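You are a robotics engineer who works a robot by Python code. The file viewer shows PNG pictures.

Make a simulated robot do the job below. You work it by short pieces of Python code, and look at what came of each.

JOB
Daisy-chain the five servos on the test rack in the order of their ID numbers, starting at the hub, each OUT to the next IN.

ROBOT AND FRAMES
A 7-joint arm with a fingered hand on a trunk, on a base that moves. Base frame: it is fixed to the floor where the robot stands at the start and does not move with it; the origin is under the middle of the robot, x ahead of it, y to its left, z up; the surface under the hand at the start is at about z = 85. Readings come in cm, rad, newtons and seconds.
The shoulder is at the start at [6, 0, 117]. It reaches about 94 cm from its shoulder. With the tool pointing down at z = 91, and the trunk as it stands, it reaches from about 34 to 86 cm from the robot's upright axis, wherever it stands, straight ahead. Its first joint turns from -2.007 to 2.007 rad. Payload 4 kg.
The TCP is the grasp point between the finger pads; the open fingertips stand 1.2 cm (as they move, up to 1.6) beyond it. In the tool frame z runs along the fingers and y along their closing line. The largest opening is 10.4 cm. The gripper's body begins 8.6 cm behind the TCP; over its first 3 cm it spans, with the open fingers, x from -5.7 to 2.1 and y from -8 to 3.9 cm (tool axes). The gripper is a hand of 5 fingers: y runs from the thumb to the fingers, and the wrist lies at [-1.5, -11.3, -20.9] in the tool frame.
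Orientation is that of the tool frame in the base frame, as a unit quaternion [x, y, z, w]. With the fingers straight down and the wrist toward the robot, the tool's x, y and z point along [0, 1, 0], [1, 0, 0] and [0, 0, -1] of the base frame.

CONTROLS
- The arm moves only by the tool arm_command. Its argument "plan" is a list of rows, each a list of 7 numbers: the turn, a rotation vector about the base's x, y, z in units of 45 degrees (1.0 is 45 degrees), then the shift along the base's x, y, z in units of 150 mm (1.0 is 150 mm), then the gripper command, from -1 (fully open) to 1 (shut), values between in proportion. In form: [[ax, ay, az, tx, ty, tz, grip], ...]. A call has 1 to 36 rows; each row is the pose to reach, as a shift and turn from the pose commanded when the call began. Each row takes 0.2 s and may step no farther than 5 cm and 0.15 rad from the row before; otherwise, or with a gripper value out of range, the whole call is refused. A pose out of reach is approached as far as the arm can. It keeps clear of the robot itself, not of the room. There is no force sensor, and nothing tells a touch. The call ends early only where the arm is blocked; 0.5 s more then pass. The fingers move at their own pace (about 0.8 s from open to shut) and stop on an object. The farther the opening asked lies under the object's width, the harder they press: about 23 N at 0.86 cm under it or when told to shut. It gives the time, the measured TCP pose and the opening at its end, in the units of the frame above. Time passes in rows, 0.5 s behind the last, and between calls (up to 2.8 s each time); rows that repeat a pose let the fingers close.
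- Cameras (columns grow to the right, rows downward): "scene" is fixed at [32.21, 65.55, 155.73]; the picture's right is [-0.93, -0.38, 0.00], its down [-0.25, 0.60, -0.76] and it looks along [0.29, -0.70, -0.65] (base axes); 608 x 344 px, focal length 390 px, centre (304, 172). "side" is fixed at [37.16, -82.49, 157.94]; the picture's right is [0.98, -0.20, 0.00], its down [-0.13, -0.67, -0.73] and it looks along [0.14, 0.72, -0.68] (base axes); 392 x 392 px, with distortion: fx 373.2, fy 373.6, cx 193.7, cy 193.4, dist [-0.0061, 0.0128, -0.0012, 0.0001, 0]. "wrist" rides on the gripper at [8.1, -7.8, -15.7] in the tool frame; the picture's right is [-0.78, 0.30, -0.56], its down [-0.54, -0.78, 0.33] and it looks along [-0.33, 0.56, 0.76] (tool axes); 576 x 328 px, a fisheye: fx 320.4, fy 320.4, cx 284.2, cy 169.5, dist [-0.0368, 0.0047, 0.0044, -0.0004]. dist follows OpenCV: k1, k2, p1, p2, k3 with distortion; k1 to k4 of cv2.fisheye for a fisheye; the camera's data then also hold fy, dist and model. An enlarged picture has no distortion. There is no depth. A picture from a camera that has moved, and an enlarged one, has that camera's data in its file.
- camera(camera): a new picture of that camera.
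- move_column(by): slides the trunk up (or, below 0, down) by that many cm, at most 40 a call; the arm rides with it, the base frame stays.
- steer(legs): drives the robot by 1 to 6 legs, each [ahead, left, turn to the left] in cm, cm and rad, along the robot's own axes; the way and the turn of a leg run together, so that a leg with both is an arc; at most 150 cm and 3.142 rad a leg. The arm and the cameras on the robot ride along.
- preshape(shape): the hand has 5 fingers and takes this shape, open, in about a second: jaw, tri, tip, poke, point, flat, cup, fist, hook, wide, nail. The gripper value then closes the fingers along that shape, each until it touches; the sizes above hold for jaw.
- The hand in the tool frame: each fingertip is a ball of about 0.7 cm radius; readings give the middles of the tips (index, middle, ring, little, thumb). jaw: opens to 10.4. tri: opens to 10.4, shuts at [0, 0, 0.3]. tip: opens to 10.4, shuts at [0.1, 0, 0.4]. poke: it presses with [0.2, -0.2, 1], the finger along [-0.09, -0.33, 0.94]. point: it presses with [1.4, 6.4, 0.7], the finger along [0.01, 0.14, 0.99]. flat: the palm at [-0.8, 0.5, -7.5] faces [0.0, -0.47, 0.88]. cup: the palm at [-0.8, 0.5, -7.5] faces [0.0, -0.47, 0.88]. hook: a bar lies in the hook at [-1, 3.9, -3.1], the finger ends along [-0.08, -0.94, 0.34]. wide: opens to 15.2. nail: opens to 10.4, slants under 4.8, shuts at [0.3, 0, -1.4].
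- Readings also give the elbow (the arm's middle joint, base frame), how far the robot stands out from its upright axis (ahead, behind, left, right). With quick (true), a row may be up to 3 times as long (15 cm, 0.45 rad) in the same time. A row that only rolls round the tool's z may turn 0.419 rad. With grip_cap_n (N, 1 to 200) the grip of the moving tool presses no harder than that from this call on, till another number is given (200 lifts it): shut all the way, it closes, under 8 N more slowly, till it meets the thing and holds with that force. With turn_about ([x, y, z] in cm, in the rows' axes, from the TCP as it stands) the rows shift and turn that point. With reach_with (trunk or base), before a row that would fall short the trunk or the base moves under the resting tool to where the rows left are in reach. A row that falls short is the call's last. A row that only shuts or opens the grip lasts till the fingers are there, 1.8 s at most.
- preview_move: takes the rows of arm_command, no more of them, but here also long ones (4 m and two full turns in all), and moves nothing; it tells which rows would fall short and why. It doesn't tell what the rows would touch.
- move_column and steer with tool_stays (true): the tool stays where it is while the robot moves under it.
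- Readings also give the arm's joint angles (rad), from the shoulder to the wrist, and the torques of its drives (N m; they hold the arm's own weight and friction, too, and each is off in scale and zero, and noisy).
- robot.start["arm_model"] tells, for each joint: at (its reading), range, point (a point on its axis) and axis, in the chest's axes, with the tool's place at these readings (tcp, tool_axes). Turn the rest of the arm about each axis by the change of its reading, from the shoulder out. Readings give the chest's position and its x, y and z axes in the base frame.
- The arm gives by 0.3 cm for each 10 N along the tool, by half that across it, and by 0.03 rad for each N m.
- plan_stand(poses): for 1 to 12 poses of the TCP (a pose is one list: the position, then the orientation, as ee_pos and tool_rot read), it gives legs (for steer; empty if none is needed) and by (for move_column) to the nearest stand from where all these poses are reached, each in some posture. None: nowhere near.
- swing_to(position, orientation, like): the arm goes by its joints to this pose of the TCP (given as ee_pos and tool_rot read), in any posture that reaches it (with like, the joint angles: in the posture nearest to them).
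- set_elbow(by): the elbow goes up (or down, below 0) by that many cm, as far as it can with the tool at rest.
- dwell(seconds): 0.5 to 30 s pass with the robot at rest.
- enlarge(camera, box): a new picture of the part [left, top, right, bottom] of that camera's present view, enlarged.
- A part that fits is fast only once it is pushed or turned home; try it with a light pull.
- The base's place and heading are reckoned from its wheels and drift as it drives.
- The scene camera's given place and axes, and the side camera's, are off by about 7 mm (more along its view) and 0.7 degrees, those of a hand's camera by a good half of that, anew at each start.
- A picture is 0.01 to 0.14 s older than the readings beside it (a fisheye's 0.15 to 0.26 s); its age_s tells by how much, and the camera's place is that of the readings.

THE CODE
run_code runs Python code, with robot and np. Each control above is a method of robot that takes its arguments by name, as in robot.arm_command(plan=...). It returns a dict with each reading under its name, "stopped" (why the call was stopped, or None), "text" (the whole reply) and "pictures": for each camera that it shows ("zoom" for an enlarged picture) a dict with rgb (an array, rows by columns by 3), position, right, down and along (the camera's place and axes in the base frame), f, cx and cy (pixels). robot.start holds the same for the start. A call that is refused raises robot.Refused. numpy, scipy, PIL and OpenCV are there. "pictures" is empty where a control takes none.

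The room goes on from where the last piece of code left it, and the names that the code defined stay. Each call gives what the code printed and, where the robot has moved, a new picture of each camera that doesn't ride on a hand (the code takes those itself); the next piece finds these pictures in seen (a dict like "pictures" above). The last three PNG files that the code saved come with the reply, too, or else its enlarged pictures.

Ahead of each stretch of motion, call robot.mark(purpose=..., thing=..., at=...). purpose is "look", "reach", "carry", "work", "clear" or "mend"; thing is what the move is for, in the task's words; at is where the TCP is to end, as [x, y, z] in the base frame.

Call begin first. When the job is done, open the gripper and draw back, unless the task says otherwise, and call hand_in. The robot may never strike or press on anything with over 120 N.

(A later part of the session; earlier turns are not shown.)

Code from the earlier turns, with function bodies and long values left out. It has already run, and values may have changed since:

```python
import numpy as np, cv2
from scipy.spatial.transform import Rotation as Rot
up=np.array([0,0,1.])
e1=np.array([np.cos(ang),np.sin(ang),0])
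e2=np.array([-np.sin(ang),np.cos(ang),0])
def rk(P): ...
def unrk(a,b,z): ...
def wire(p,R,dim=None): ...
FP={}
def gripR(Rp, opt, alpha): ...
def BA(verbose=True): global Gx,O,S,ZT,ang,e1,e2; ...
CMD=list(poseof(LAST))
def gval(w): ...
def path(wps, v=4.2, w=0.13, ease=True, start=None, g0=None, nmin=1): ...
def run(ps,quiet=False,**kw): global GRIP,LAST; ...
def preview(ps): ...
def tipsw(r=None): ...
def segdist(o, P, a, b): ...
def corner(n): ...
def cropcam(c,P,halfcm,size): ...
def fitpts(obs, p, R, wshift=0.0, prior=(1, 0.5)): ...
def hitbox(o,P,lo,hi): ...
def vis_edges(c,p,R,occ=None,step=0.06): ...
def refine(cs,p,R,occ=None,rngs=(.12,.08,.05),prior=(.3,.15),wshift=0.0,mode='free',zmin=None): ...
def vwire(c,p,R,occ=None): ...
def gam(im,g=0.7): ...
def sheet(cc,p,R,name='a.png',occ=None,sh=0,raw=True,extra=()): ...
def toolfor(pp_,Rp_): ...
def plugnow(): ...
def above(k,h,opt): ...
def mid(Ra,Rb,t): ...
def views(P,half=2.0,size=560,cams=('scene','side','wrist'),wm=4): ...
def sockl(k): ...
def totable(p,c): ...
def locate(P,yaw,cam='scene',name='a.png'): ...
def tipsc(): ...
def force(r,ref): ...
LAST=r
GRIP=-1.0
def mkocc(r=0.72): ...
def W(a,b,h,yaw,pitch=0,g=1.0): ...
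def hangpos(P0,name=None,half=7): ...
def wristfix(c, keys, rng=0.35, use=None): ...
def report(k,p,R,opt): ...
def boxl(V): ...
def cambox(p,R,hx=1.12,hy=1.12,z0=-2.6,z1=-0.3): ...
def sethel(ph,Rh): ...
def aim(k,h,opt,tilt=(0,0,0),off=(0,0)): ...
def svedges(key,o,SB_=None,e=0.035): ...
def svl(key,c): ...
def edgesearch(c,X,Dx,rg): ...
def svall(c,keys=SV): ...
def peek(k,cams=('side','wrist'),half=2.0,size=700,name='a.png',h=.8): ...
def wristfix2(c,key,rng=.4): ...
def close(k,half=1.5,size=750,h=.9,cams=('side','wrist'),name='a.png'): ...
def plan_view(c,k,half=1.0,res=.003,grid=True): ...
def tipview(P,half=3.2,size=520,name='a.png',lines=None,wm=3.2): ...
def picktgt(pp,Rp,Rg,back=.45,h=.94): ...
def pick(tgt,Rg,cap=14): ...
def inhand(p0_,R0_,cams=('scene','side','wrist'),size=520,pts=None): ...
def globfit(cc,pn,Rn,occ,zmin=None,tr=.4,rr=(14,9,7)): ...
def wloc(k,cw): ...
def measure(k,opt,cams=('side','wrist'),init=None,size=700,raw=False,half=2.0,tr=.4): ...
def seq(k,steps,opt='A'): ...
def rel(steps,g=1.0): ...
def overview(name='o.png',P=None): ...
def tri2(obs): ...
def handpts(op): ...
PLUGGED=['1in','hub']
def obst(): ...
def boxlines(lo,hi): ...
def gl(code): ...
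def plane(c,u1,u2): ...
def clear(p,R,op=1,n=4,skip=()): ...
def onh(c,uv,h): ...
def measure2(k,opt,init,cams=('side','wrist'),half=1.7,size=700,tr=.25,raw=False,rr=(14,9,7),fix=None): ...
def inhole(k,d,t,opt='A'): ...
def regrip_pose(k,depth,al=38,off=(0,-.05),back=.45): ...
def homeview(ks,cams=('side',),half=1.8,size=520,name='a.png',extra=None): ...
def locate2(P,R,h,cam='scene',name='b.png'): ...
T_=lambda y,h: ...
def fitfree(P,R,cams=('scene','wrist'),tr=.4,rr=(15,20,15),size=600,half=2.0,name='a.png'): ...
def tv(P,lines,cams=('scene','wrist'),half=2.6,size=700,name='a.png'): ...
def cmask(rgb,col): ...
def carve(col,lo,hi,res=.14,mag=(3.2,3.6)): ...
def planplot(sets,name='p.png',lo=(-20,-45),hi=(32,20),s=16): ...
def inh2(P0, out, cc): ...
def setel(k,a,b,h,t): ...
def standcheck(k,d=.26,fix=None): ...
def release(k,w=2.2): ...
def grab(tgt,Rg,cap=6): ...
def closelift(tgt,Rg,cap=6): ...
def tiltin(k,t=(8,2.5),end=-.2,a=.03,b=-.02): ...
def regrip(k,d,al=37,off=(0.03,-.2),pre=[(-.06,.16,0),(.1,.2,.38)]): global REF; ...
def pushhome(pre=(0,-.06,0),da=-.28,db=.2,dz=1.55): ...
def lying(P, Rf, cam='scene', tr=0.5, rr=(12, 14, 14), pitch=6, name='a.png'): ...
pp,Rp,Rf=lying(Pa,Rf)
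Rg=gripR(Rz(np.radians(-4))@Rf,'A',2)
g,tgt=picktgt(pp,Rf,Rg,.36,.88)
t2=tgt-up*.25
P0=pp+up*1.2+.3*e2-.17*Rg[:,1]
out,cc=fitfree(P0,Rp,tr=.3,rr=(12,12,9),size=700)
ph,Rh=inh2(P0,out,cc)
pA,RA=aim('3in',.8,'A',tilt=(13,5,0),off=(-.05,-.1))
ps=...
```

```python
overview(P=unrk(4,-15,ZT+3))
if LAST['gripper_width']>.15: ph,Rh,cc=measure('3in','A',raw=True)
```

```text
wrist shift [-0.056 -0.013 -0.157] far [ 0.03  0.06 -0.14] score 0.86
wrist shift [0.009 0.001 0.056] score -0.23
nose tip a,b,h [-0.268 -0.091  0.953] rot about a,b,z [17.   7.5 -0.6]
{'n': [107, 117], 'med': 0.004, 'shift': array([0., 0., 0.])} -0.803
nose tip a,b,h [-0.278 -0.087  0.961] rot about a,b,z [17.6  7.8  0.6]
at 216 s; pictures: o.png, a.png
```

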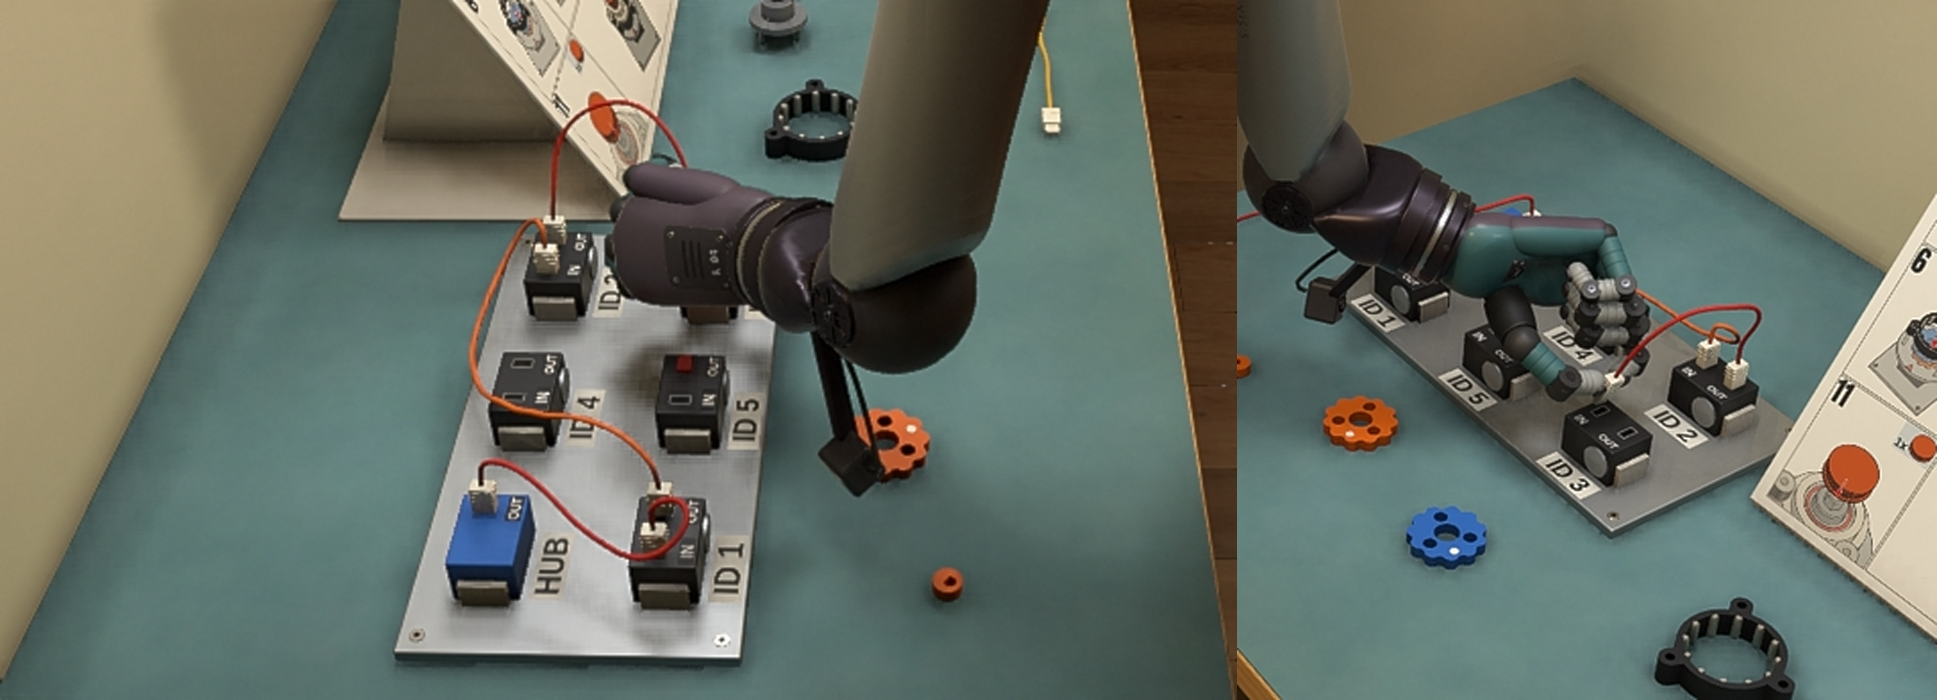

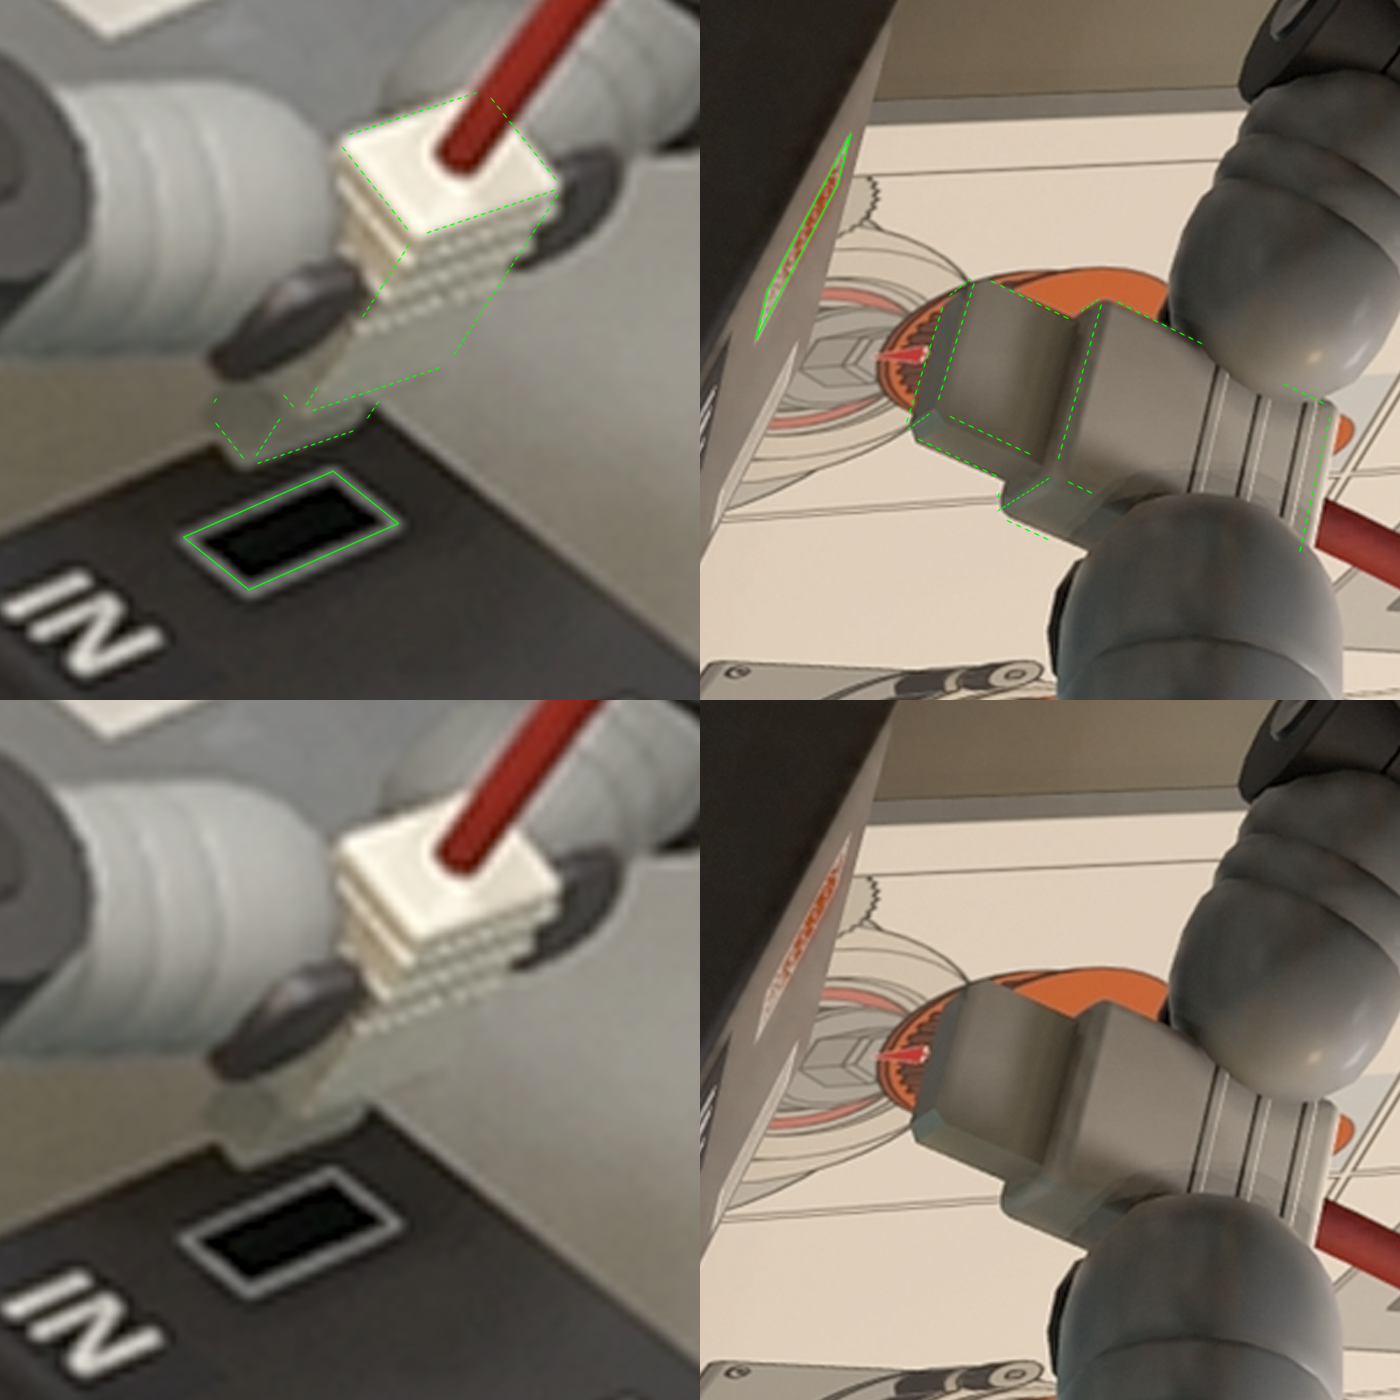

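```python
sethel(ph,Rh); REF=LAST
robot.mark(purpose='work',thing='plug the red cable into ID3 IN',at=[float(x) for x in aim('3in',-.2,'A')[0]])
print(rk(cambox(*aim('3in',-.2,'A',tilt=(14,5.5,0)))).min(0))
tiltin('3in',t=(14,5.5),end=-.18,a=.02,b=-.02)
```

```text
[-10.847  -5.906  86.401]
[(0.56, 'ID3', 'index'), (1.44, 'table', 'cam'), (1.59, 'ID3h', 'thumb')] 69.40143507033603
t 217.8 tcp [  0.502 -22.406  90.1  ] err [-0.069  0.019  0.264] rot [ 0.25  0.05 -0.  ] w 0.67 tips [0.44, 0.97, -1.33] [0.19, -1.26, -1.47] 
 q [-0.037, 1.072, 0.021, 1.929, 0.93, -1.196, -1.496] tau [-0.66, -19.82, 0.11, -1.21, 0.01, -0.35, 0.11] elbow [-16.  -5. 134.]
["joints allow a turn about the tool's z of: [5.061, -0.873]"]
[ 0.5 -0.7  2.8]
at 218 s; pictures: scene, side
```

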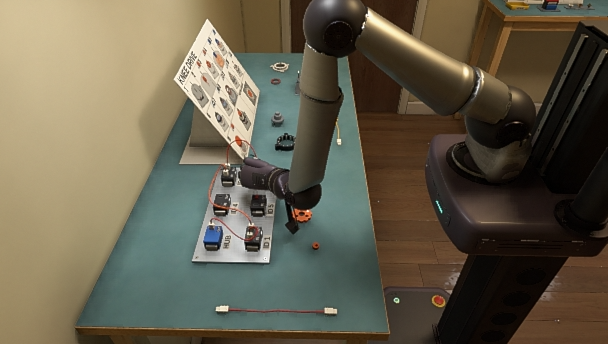

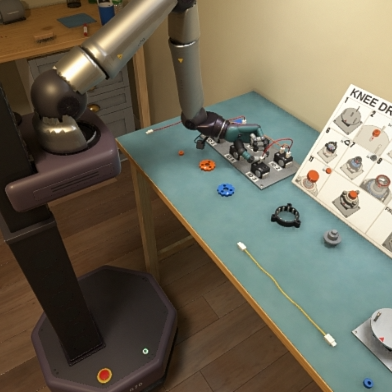

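```python
ph,Rh,cc=measure2('3in','A',inhole('3in',.06,(14,5)),raw=True)
```

```text
wrist shift [-0.033 -0.019 -0.089] far [-0.12 -0.13 -0.01] score 0.96
nose tip a,b,h [ 0.049  0.035 -0.022] rot about a,b,z [14.4  7.5  2.3]
nose tip a,b,h [ 0.069  0.01  -0.026] rot about a,b,z [13.3  7.   0.3]
at 218 s; pictures: a.png
```

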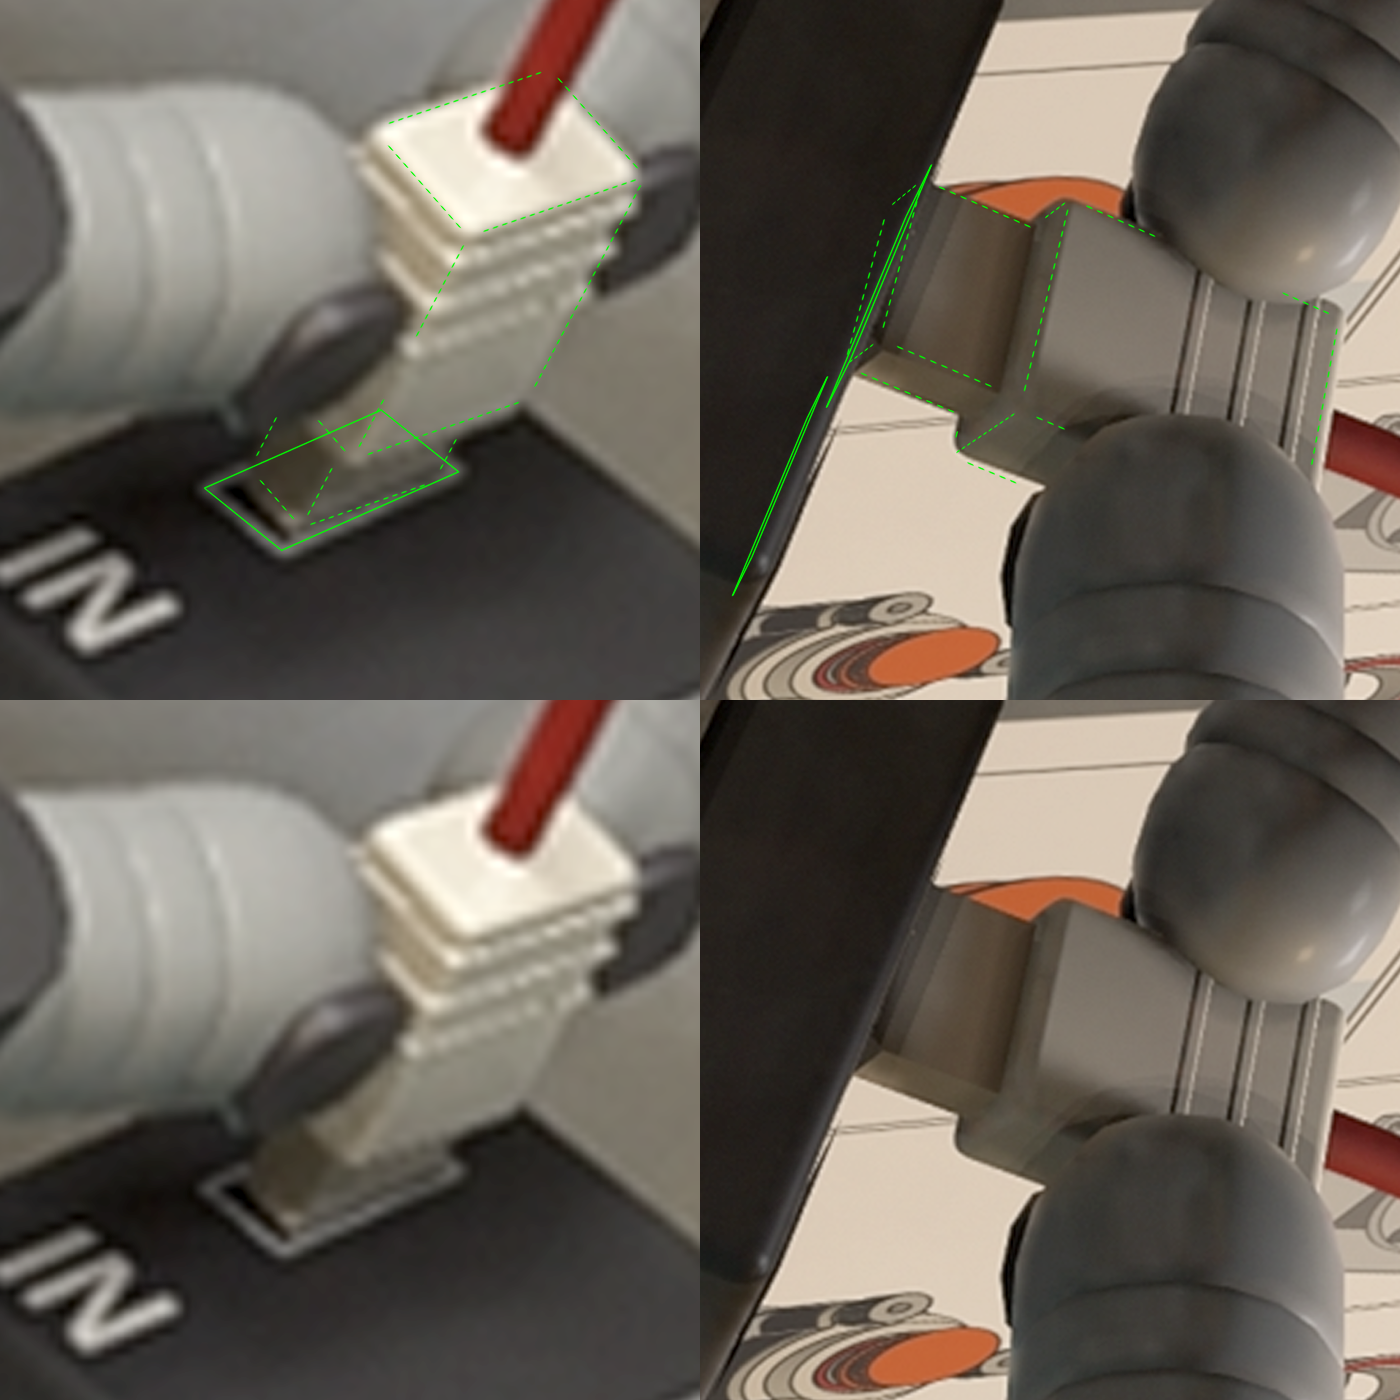

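```python
run(rel([(-.12,.02,-.02),(-.22,.1,-.14),(-.3,.2,-.28)]),grip_cap_n=8); print(force(LAST,REF))
```

```text
t 219.0 tcp [  0.35  -22.164  89.87 ] err [0.079 0.061 0.314] rot [ 0.27 -0.08  0.09] w 0.63 tips [0.44, 0.97, -1.33] [0.19, -1.26, -1.47] 
 q [-0.042, 1.077, 0.023, 1.93, 0.932, -1.204, -1.489] tau [-0.53, -18.19, 0.4, -0.65, 0.34, 0.0, 0.16] elbow [-16.  -5. 133.]
["joints allow a turn about the tool's z of: [5.061, -0.873]"]
[ 1.  -0.4  5.6]
at 219 s; pictures: scene, side
```

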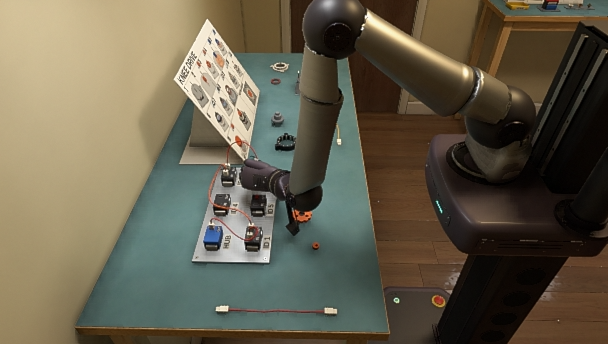

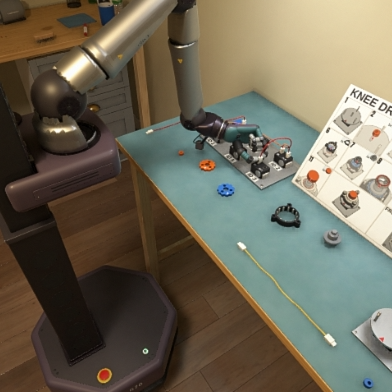

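```python
ph,Rh,cc=measure2('3in','A',inhole('3in',.16,(9,2)),raw=True)
```

```text
wrist shift [-0.169 -0.096 -0.229] far [-0.03 -0.03  0.03] score 0.97
nose tip a,b,h [ 0.011  0.001 -0.168] rot about a,b,z [3.8 3.4 1.8]
nose tip a,b,h [ 0.02   0.008 -0.157] rot about a,b,z [4.2 3.3 0.4]
at 219 s; pictures: a.png
```

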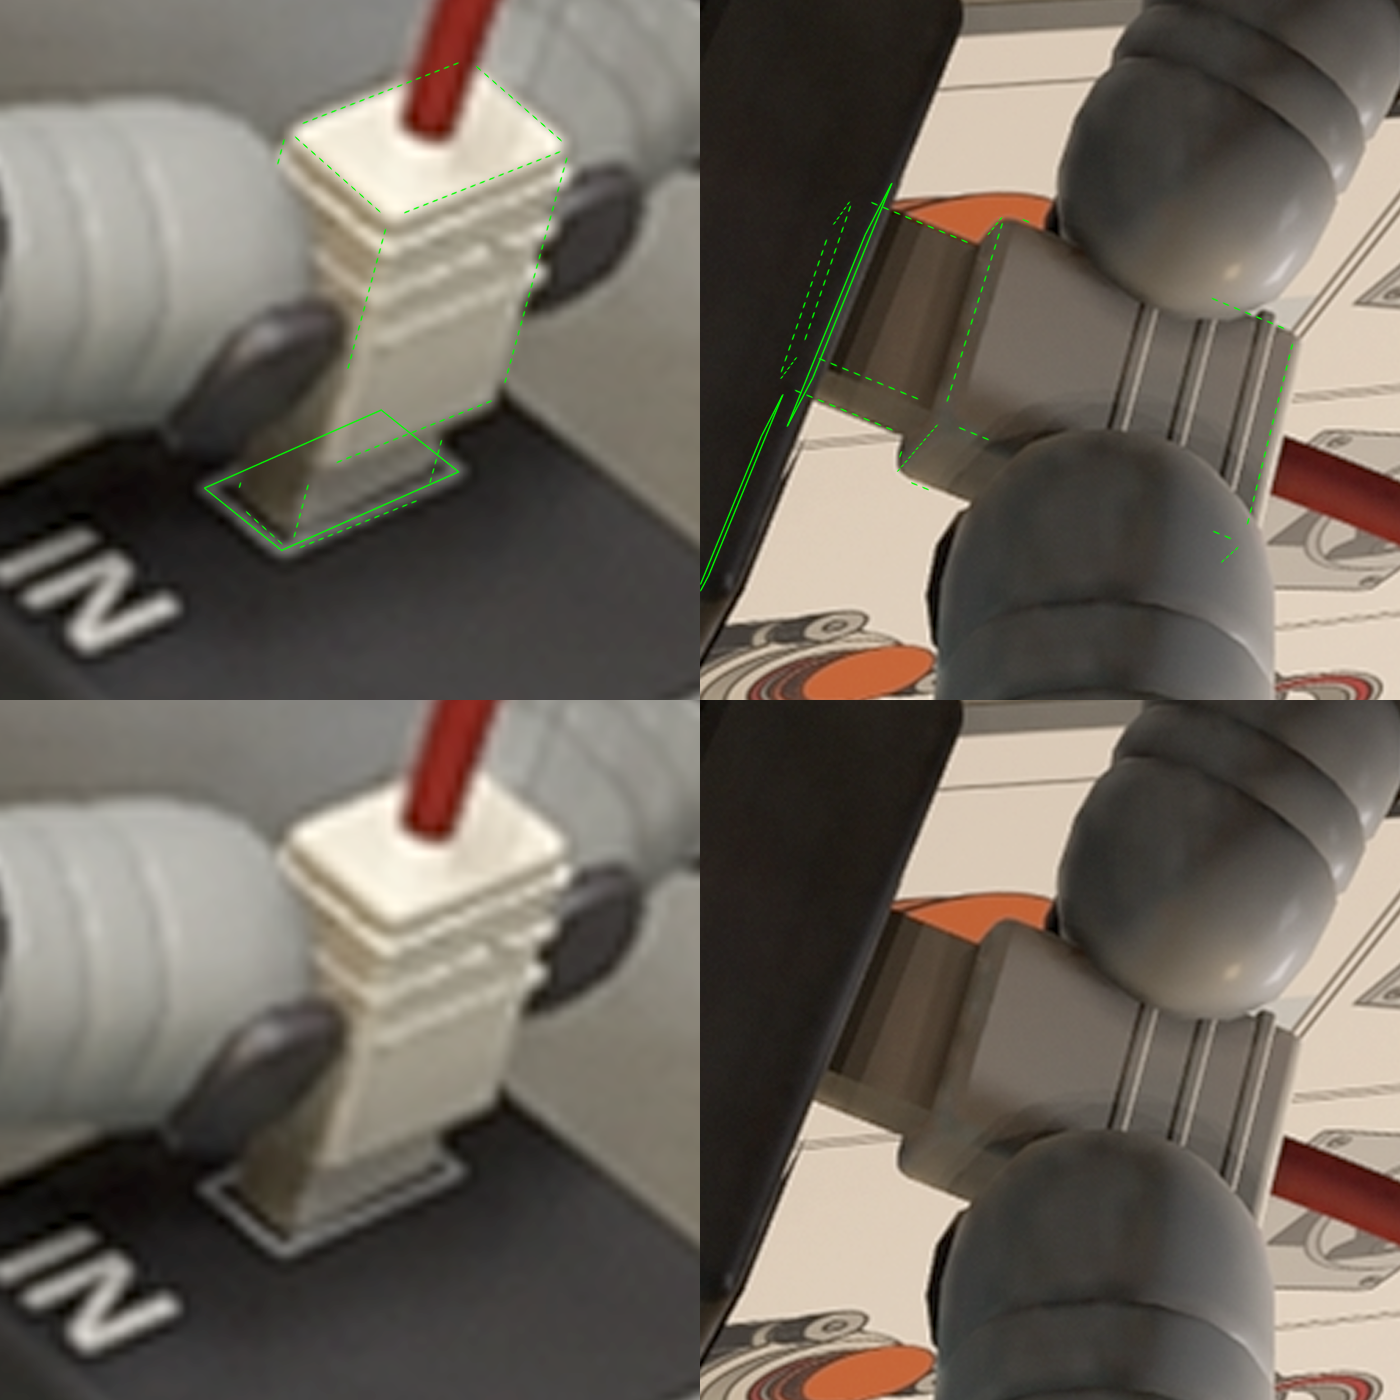

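```python
run(rel([(.0,-.03,-.08),(.05,-.04,-.21),(-.14,-.02,-.34)]),grip_cap_n=13); print(force(LAST,REF))
```

```text
t 220.1 tcp [  0.247 -22.07   89.75 ] err [0.116 0.175 0.534] rot [ 0.28 -0.36 -0.  ] w 0.56 tips [0.6, 0.89, -1.44] [0.24, -1.18, -1.46] 
 q [-0.042, 1.084, 0.023, 1.927, 0.93, -1.208, -1.482] tau [0.4, -16.43, 0.2, 1.13, 0.97, 0.46, 0.21] elbow [-16.  -5. 134.]
["joints allow a turn about the tool's z of: [5.061, -0.873]"]
[4.3 0.2 7.5]
at 220 s; pictures: scene, side
```

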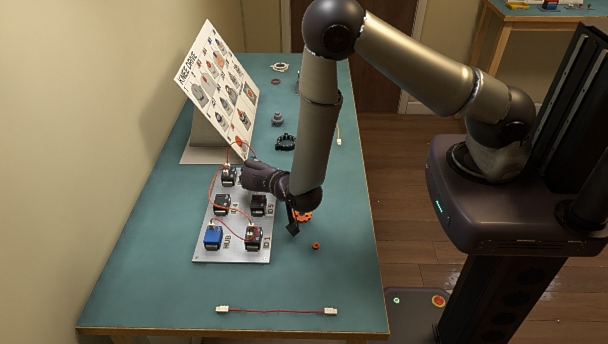

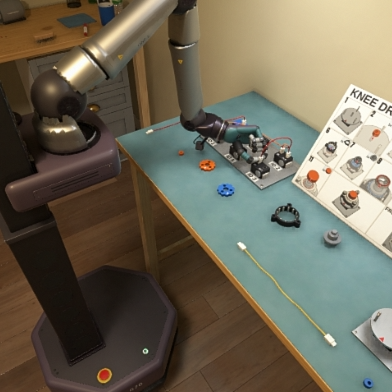

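```python
ph,Rh,cc=measure2('3in','A',inhole('3in',.26,(4,2)),raw=False)
```

```text
wrist shift [-0.16  -0.088 -0.144] far [-0.01 -0.02 -0.01] score 0.96
nose tip a,b,h [-0.042  0.051 -0.261] rot about a,b,z [6.4 8.3 1.4]
nose tip a,b,h [-0.02   0.028 -0.262] rot about a,b,z [ 5.2  8.  -0.1]
at 220 s; pictures: a.png
```

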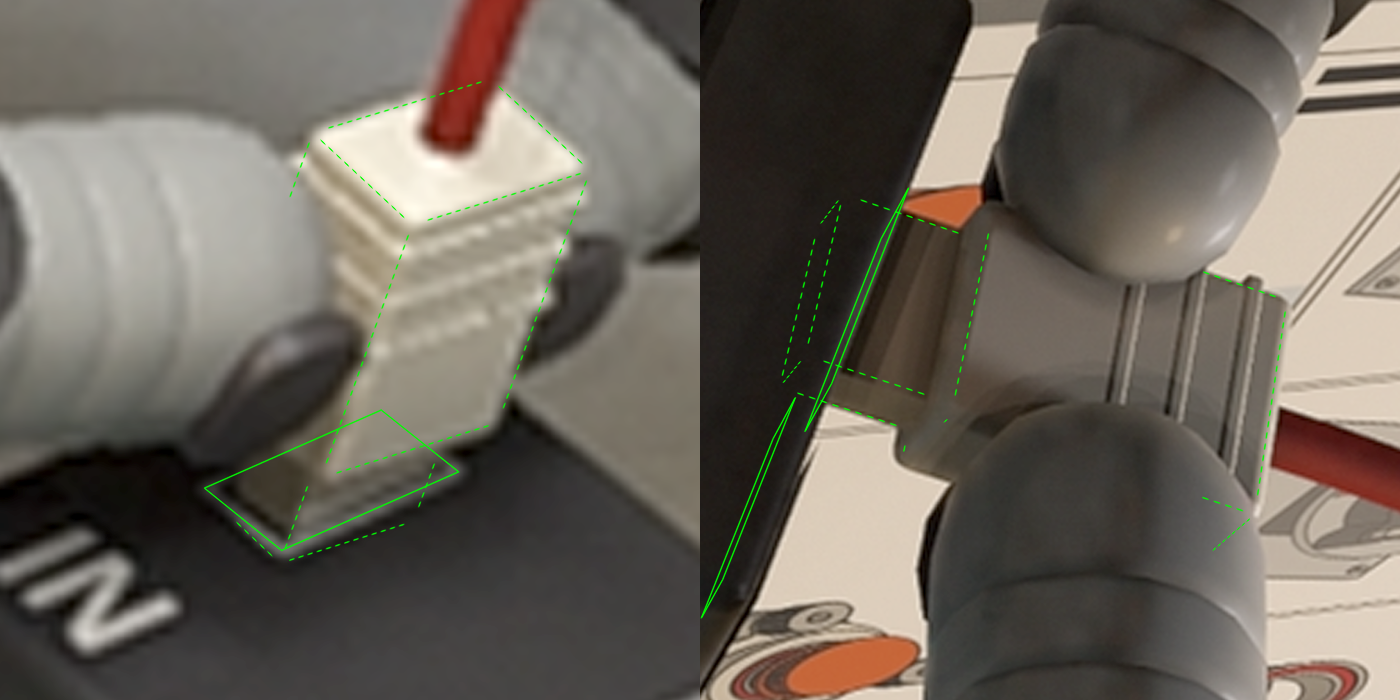

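```python
def regrip(k,d,al=37,off=(0.03,-.2),pre=[(-.06,.16,0),(.1,.2,.38)]):
    global REF
    g2=gval(2.1); ps=rel(pre); ps.append((*ps[-1][:2],g2)); bm=np.array([0.2,0.0,-1.44])
    pt,Rt=regrip_pose(k,d,al=al,off=off,back=.4); p0_,R0_=ps[-1][:2]; b0,b1=p0_+R0_@bm,pt+Rt@bm
    n=max(2,int(np.ceil(Rot.from_matrix(Rt@R0_.T).magnitude()/.11)))
    for t in np.arange(1,n+1)/n: R_=mid(R0_,Rt,t); ps.append((b0+(b1-b0)*t+up*.1*np.sin(np.pi*t)-R_@bm,R_,g2))
    print(np.degrees(Rot.from_matrix(Rt@CMD[1].T).magnitude()),clear(pt-up*.6,Rt,0,3),clear(pt,Rt,1,3))
    run(ps); REF=LAST
regrip('3in',.27,al=35,off=(.03,-.15),pre=[(-.2,.06,.08),(-.02,.08,.45)])
```

```text
14.751939198998722 [(0.12, 'ID3', 'index'), (1.11, 'ID3h', 'nails'), (1.18, 'ID3f', 'index')] [(0.9, 'ID3', 'thumb'), (1.41, 'ID3h', 'nails'), (1.96, 'ID3f', 'thumb')]
t 222.3 tcp [  0.062 -22.405  89.83 ] err [0.032 0.039 0.203] rot [-0.18  0.13 -0.08] w 2.09 tips [0.23, 1.81, -1.44] [0.25, -1.8, -1.5] 
 q [0.082, 0.956, 0.086, 1.977, 0.899, -1.009, -1.407] tau [0.29, -21.87, 0.25, -2.05, -0.22, -0.67, 0.04] elbow [-19.  -8. 137.]
["joints allow a turn about the tool's z of: [5.236, -0.698]"]
at 222 s; pictures: scene, side
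```

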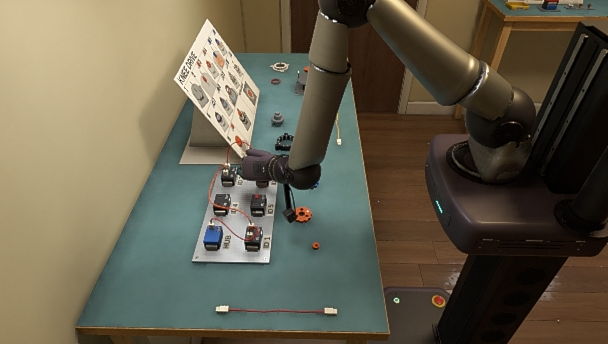

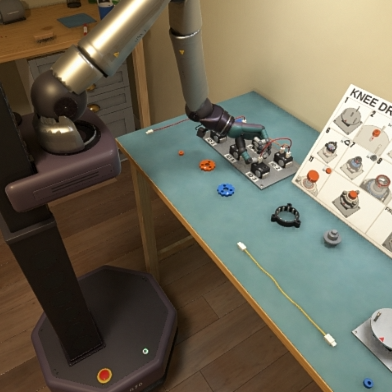

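```python
ph,Rh=standcheck('3in',fix=['3in','3out'])
```

```text
wrist shift [-0.132 -0.024 -0.193] far [-0.03  0.04 -0.29] score 0.81
wrist shift [-0.012 -0.024  0.039] score -0.04
nose tip a,b,h [-0.014 -0.012 -0.282] rot about a,b,z [3.1 3.7 0.6]
nose tip a,b,h [-0.016  0.013 -0.282] rot about a,b,z [3.9 4.  0.2]
tips in plug frame [[-0.52, -1.72, -0.02], [-0.28, 1.89, 0.05]]
at 222 s; pictures: a.png
```

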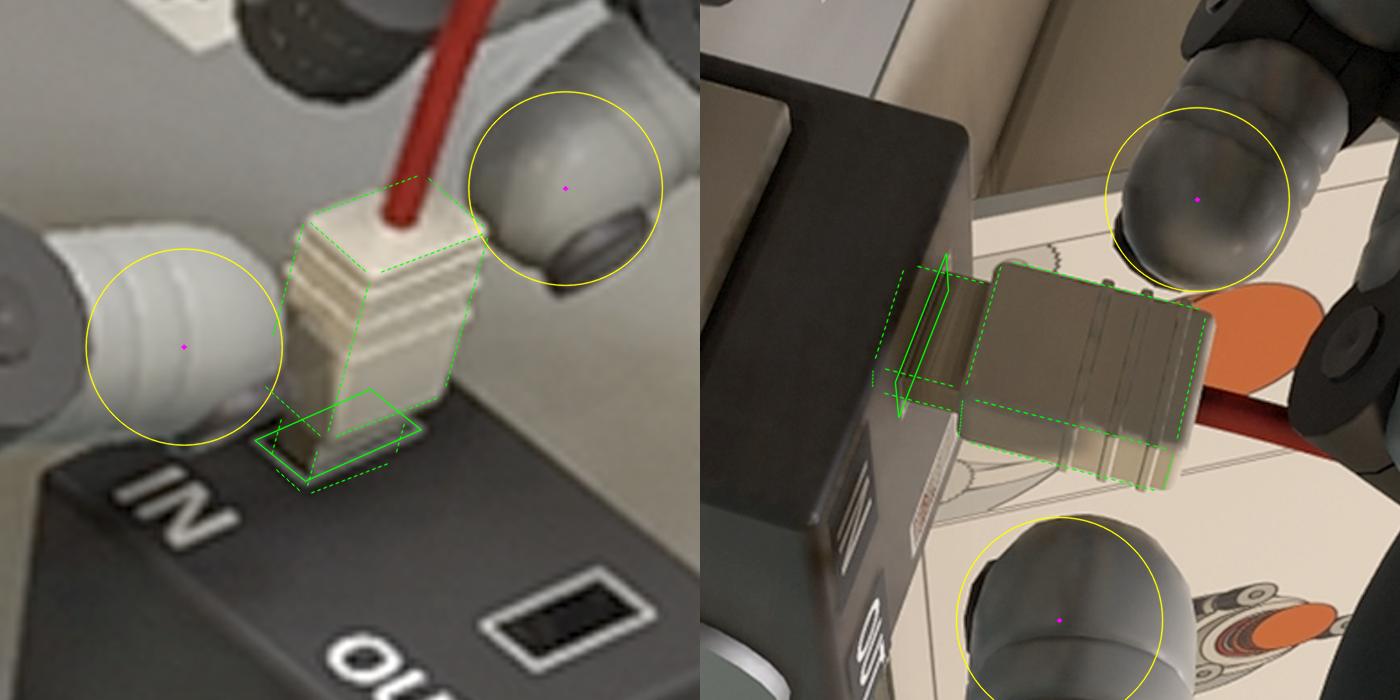

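```python
pushhome(pre=(0,-.05,-.06),da=-.3,db=.2,dz=1.52)
```

```text
t 224.5 tcp [  0.003 -22.393  88.95 ] err [ 0.273 -0.098  0.903] rot [-0.03 -0.47 -0.22] w 0.76 tips [0.47, 1.09, -1.36] [-0.04, -1.06, -1.68] 
 q [0.079, 0.99, 0.084, 1.965, 0.885, -1.03, -1.379] tau [-0.88, -9.67, 3.43, 1.7, 0.63, 1.94, 0.3] elbow [-18.  -9. 136.]
["joints allow a turn about the tool's z of: [5.236, -0.698]"]
[-1.  -1.  23.8]
at 225 s; pictures: scene, side
```

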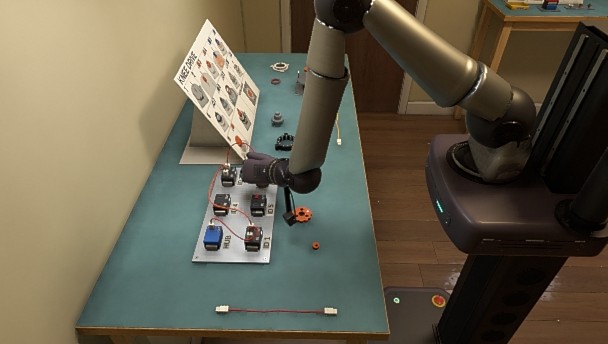

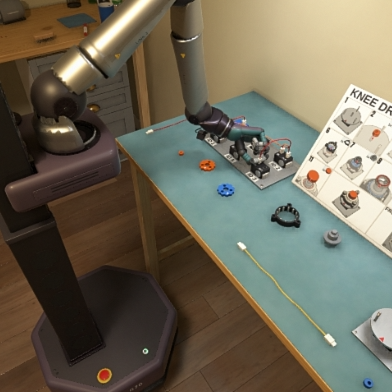

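```python
homeview(['3in'],cams=('side','wrist'),size=560,name='h.png')
p_,R_=FP['yellowb']; pp,Rp=locate2(p_,R_,.4,cam='side',name='a.png')
G1=carve('red',(-4,-32,3.5),(14,-17,14),res=.16,mag=(3.5,3.5)); G2=carve('orange',(-2,-24,2),(18,0,9),res=.16,mag=(3.5,3.5))
G3=carve('yellow',(-26,-70,0),(-16,-38,1),res=.16,mag=(3,2.3))
planplot([G1,G2,G3],lo=(-30,-72),hi=(26,8),s=15)
```

```text
plug [-21.682 -41.146  85.377] yaw 90.3 {'n': [180], 'med': 0.008, 'shift': array([0., 0., 0.])}
at 225 s; pictures: h.png, a.png, p.png
```

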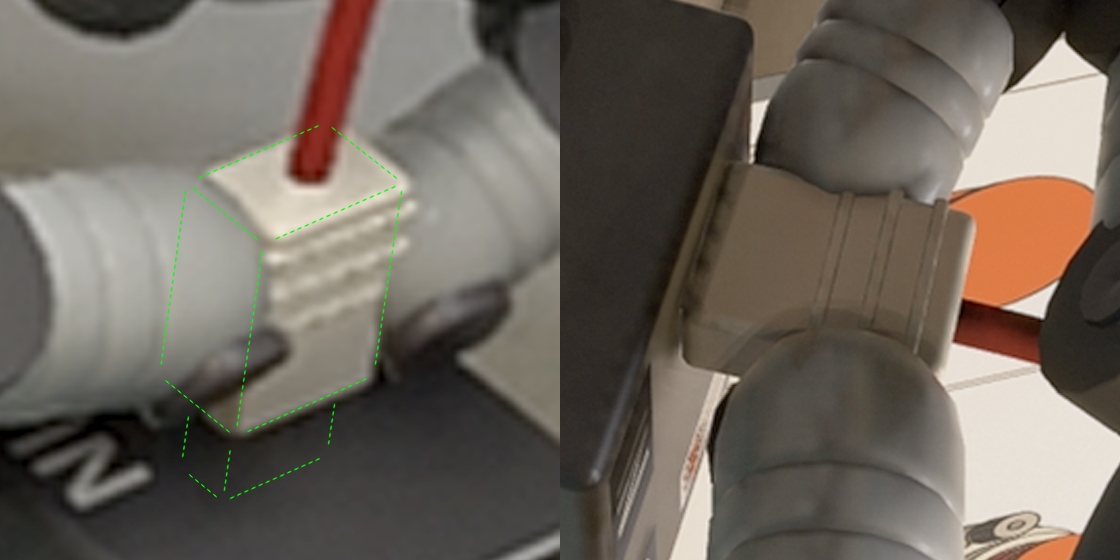

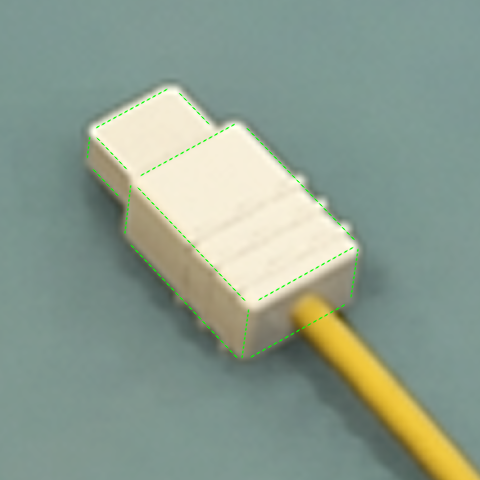

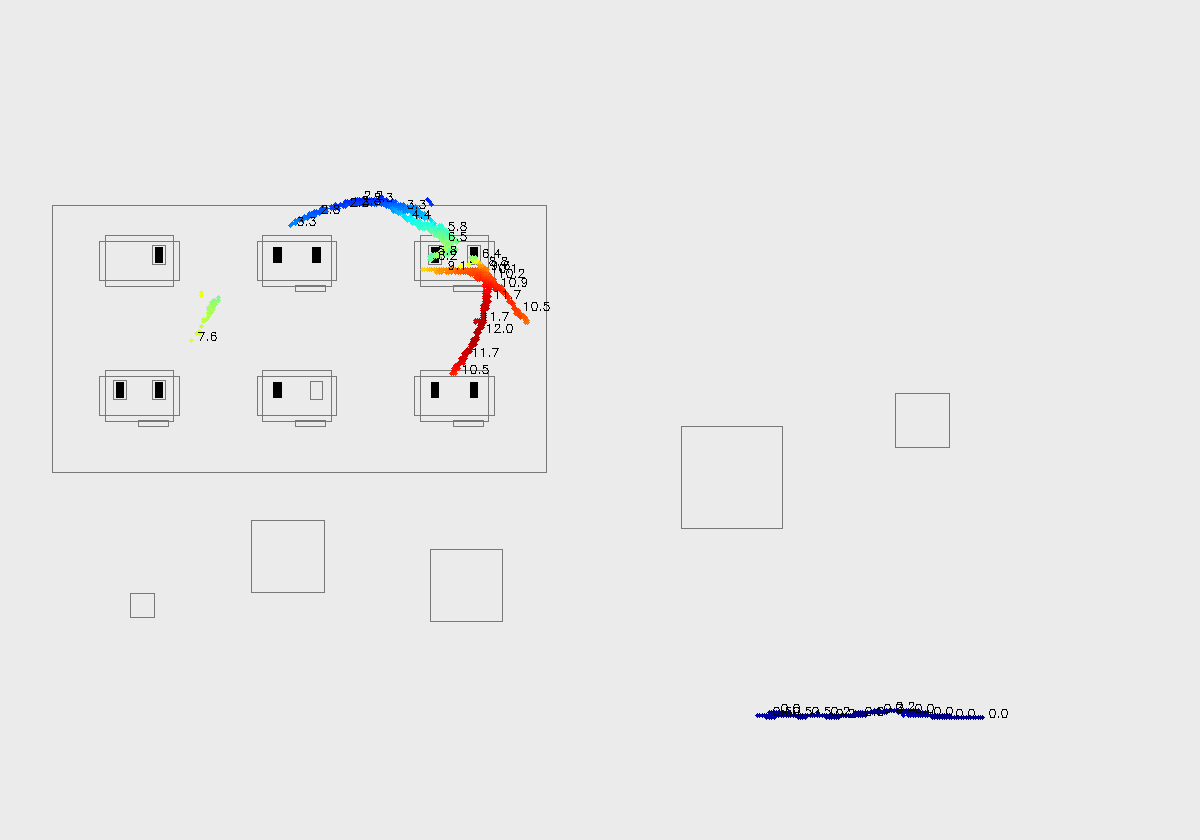

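```python
run(rel([(.1,-.04,.55),(.22,-.08,1.05),(.25,-.08,1.3)])); print(force(LAST,REF)); PLUGGED.append('3in')
Rg=gripR(Rp,'A',30); g,tgt=picktgt(pp,Rp,Rg,.5,.85)
p0_,R0_,g2=release('3in')
robot.mark(purpose='reach',thing='yellow cable plug for ID3 OUT',at=[float(x) for x in tgt])
ps=path([(p0_+1.5*e2+3.6*up-.5*e1,mid(R0_,Rg,.06),g2),(unrk(-8,-23,ZT+11.5),mid(R0_,Rg,.4),g2),(unrk(-18.5,-36,ZT+8),mid(R0_,Rg,.86),g2),(tgt+up*3,Rg,g2),(tgt+up*1.2,Rg,g2)],v=3.8,w=.135)
print(len(ps),min(clear(p_,R_,1)[0] for p_,R_,_ in ps)); preview(ps)
run(ps+[(tgt+up*.45,Rg,g2),(tgt,Rg,g2)])
```

```text
t 225.5 tcp [ -0.076 -22.373  89.25 ] err [-0.056  0.001 -0.097] rot [-0.05  0.23 -0.13] w 0.58 tips [0.41, 0.93, -1.27] [0.26, -1.12, -1.62] 
 q [0.077, 0.97, 0.082, 1.974, 0.895, -1.011, -1.398] tau [-0.51, -24.86, -0.97, -1.72, -0.12, -1.45, -0.09] elbow [-19.  -8. 137.]
["joints allow a turn about the tool's z of: [5.236, -0.698]"]
[ 3.9 -1.7 -8.4]
14 (1.18, 'table', 'nails')
every row is in reach
fingertips at the last pose, as now bent (base frame): [[61.6, -28.0, 87.1], [60.3, -31.3, 89.4], [60.7, -33.1, 89.4], [61.1, -34.4, 89.4], [57.9, -29.5, 87.2]]
t 231.0 tcp [-21.7   -41.197  84.72 ] err [-0.019 -0.045  0.248] rot [ 0.16 -0.12 -0.03] w 2.29 tips [0.15, 1.92, -1.29] [0.18, -1.93, -1.5] 
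 q [1.81, 1.347, 0.817, 1.485, -0.096, 0.833, -1.155] tau [-0.22, -23.03, 7.89, -1.58, 0.81, 0.27, 0.0] elbow [-56. -39. 125.]
["joints allow a turn about the tool's z of: [3.84, -1.745]"]
at 231 s; pictures: scene, side
```

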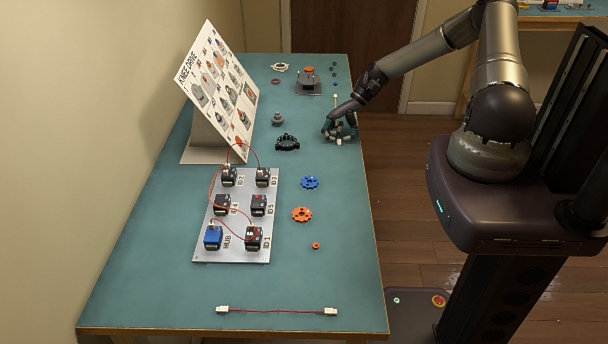

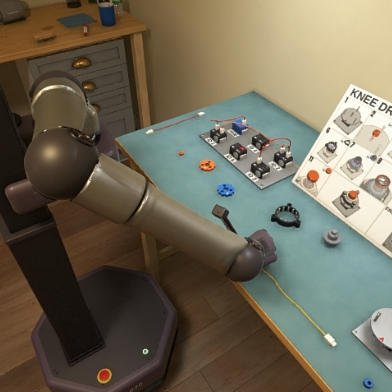

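```python
homeview(['3in','2out','2in'],size=420,name='h.png')
cc=tv(pp+up*.2,wire(pp,Rp),size=560,cams=('scene','side','wrist'))
```

```text
at 231 s; pictures: h.png, a.png
```

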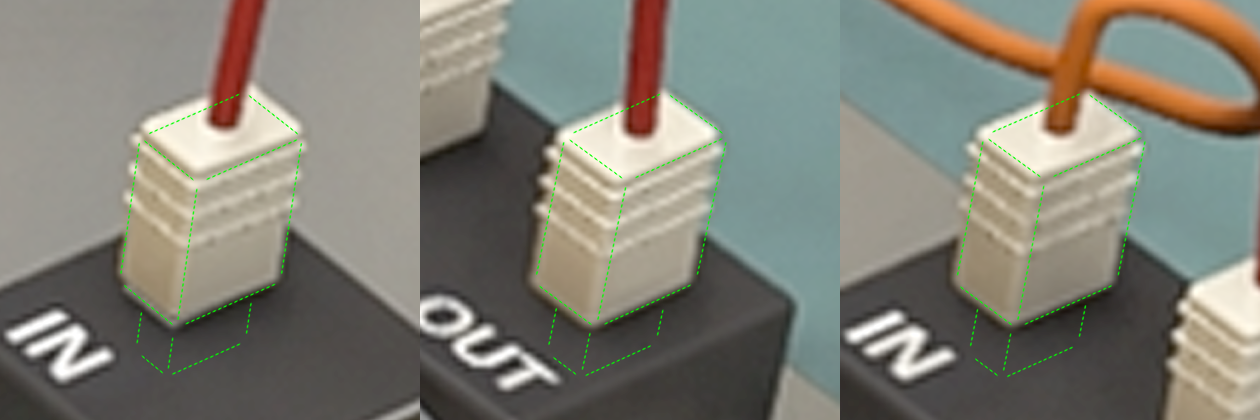

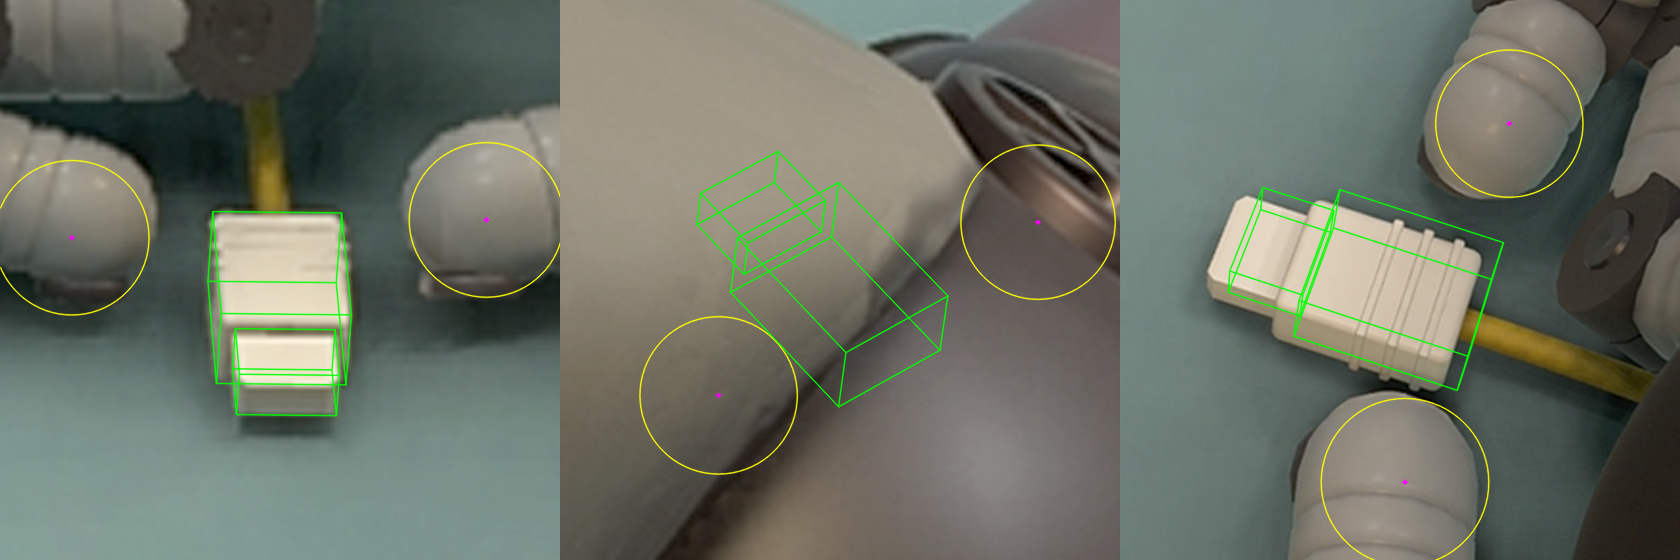

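```python
REF=LAST; t2=tgt-up*.42+.04*e2
run([(tgt-up*.25,Rg,GRIP),(t2,Rg,GRIP),(t2,Rg,1.0)],grip_cap_n=6); print(force(LAST,REF))
run([(t2+up*.4,Rg,1.0),(t2+up*1.1,Rg,1.0),(t2+up*2.0,Rg,1.0)])
P0=pp+up*1.6-.17*Rg[:,1]
```

```text
t 232.2 tcp [-21.692 -41.147  84.45 ] err [-0.01  -0.035  0.398] rot [ 0.07 -0.19 -0.14] w 1.17 tips [0.33, 1.01, -1.45] [0.36, -1.54, -1.44] 
 q [1.81, 1.354, 0.815, 1.484, -0.096, 0.829, -1.159] tau [-0.36, -20.98, 5.07, -1.54, -0.2, 0.04, -0.1] elbow [-56. -38. 124.]
["joints allow a turn about the tool's z of: [3.84, -1.745]"]
[ 0.5 -0.3  7.5]
t 233.3 tcp [-21.696 -41.242  86.14 ] err [-0.015 -0.129  0.088] rot [ 0.16 -0.26 -0.17] w 0.7 tips [0.27, 1.04, -1.3] [0.3, -1.39, -1.44] 
 q [1.819, 1.312, 0.827, 1.506, -0.086, 0.841, -1.143] tau [-0.15, -23.37, 8.32, -1.49, 0.91, 0.37, 0.07] elbow [-56. -38. 126.]
["joints allow a turn about the tool's z of: [3.84, -1.745]"]
at 233 s; pictures: scene, side
```

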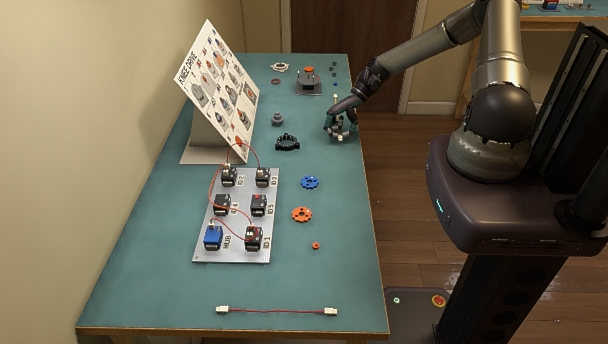

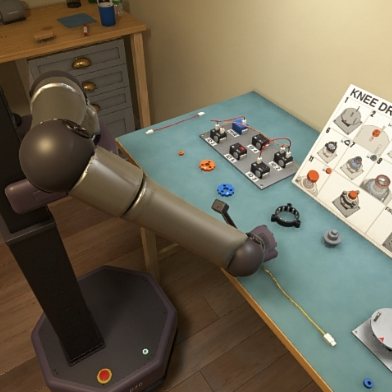

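```python
out,cc=fitfree(P0,Rp,tr=.3,rr=(12,12,9),size=620); ph,Rh=inh2(P0,out,cc)
```

```text
scene [-21.887 -41.028  87.089] rel rot [-0.6  3.1  3.8] -0.49
wrist [-22.144 -40.917  87.169] rel rot [-0.3 -1.7  3.5] -0.41
[-21.902 -41.186  86.977] in tool [ 0.4   -0.22  -0.837] tips in plug [[-0.41, -1.24, 0.34], [-0.3, 1.19, 0.49]] alpha 28.3
at 233 s; pictures: a.png
```

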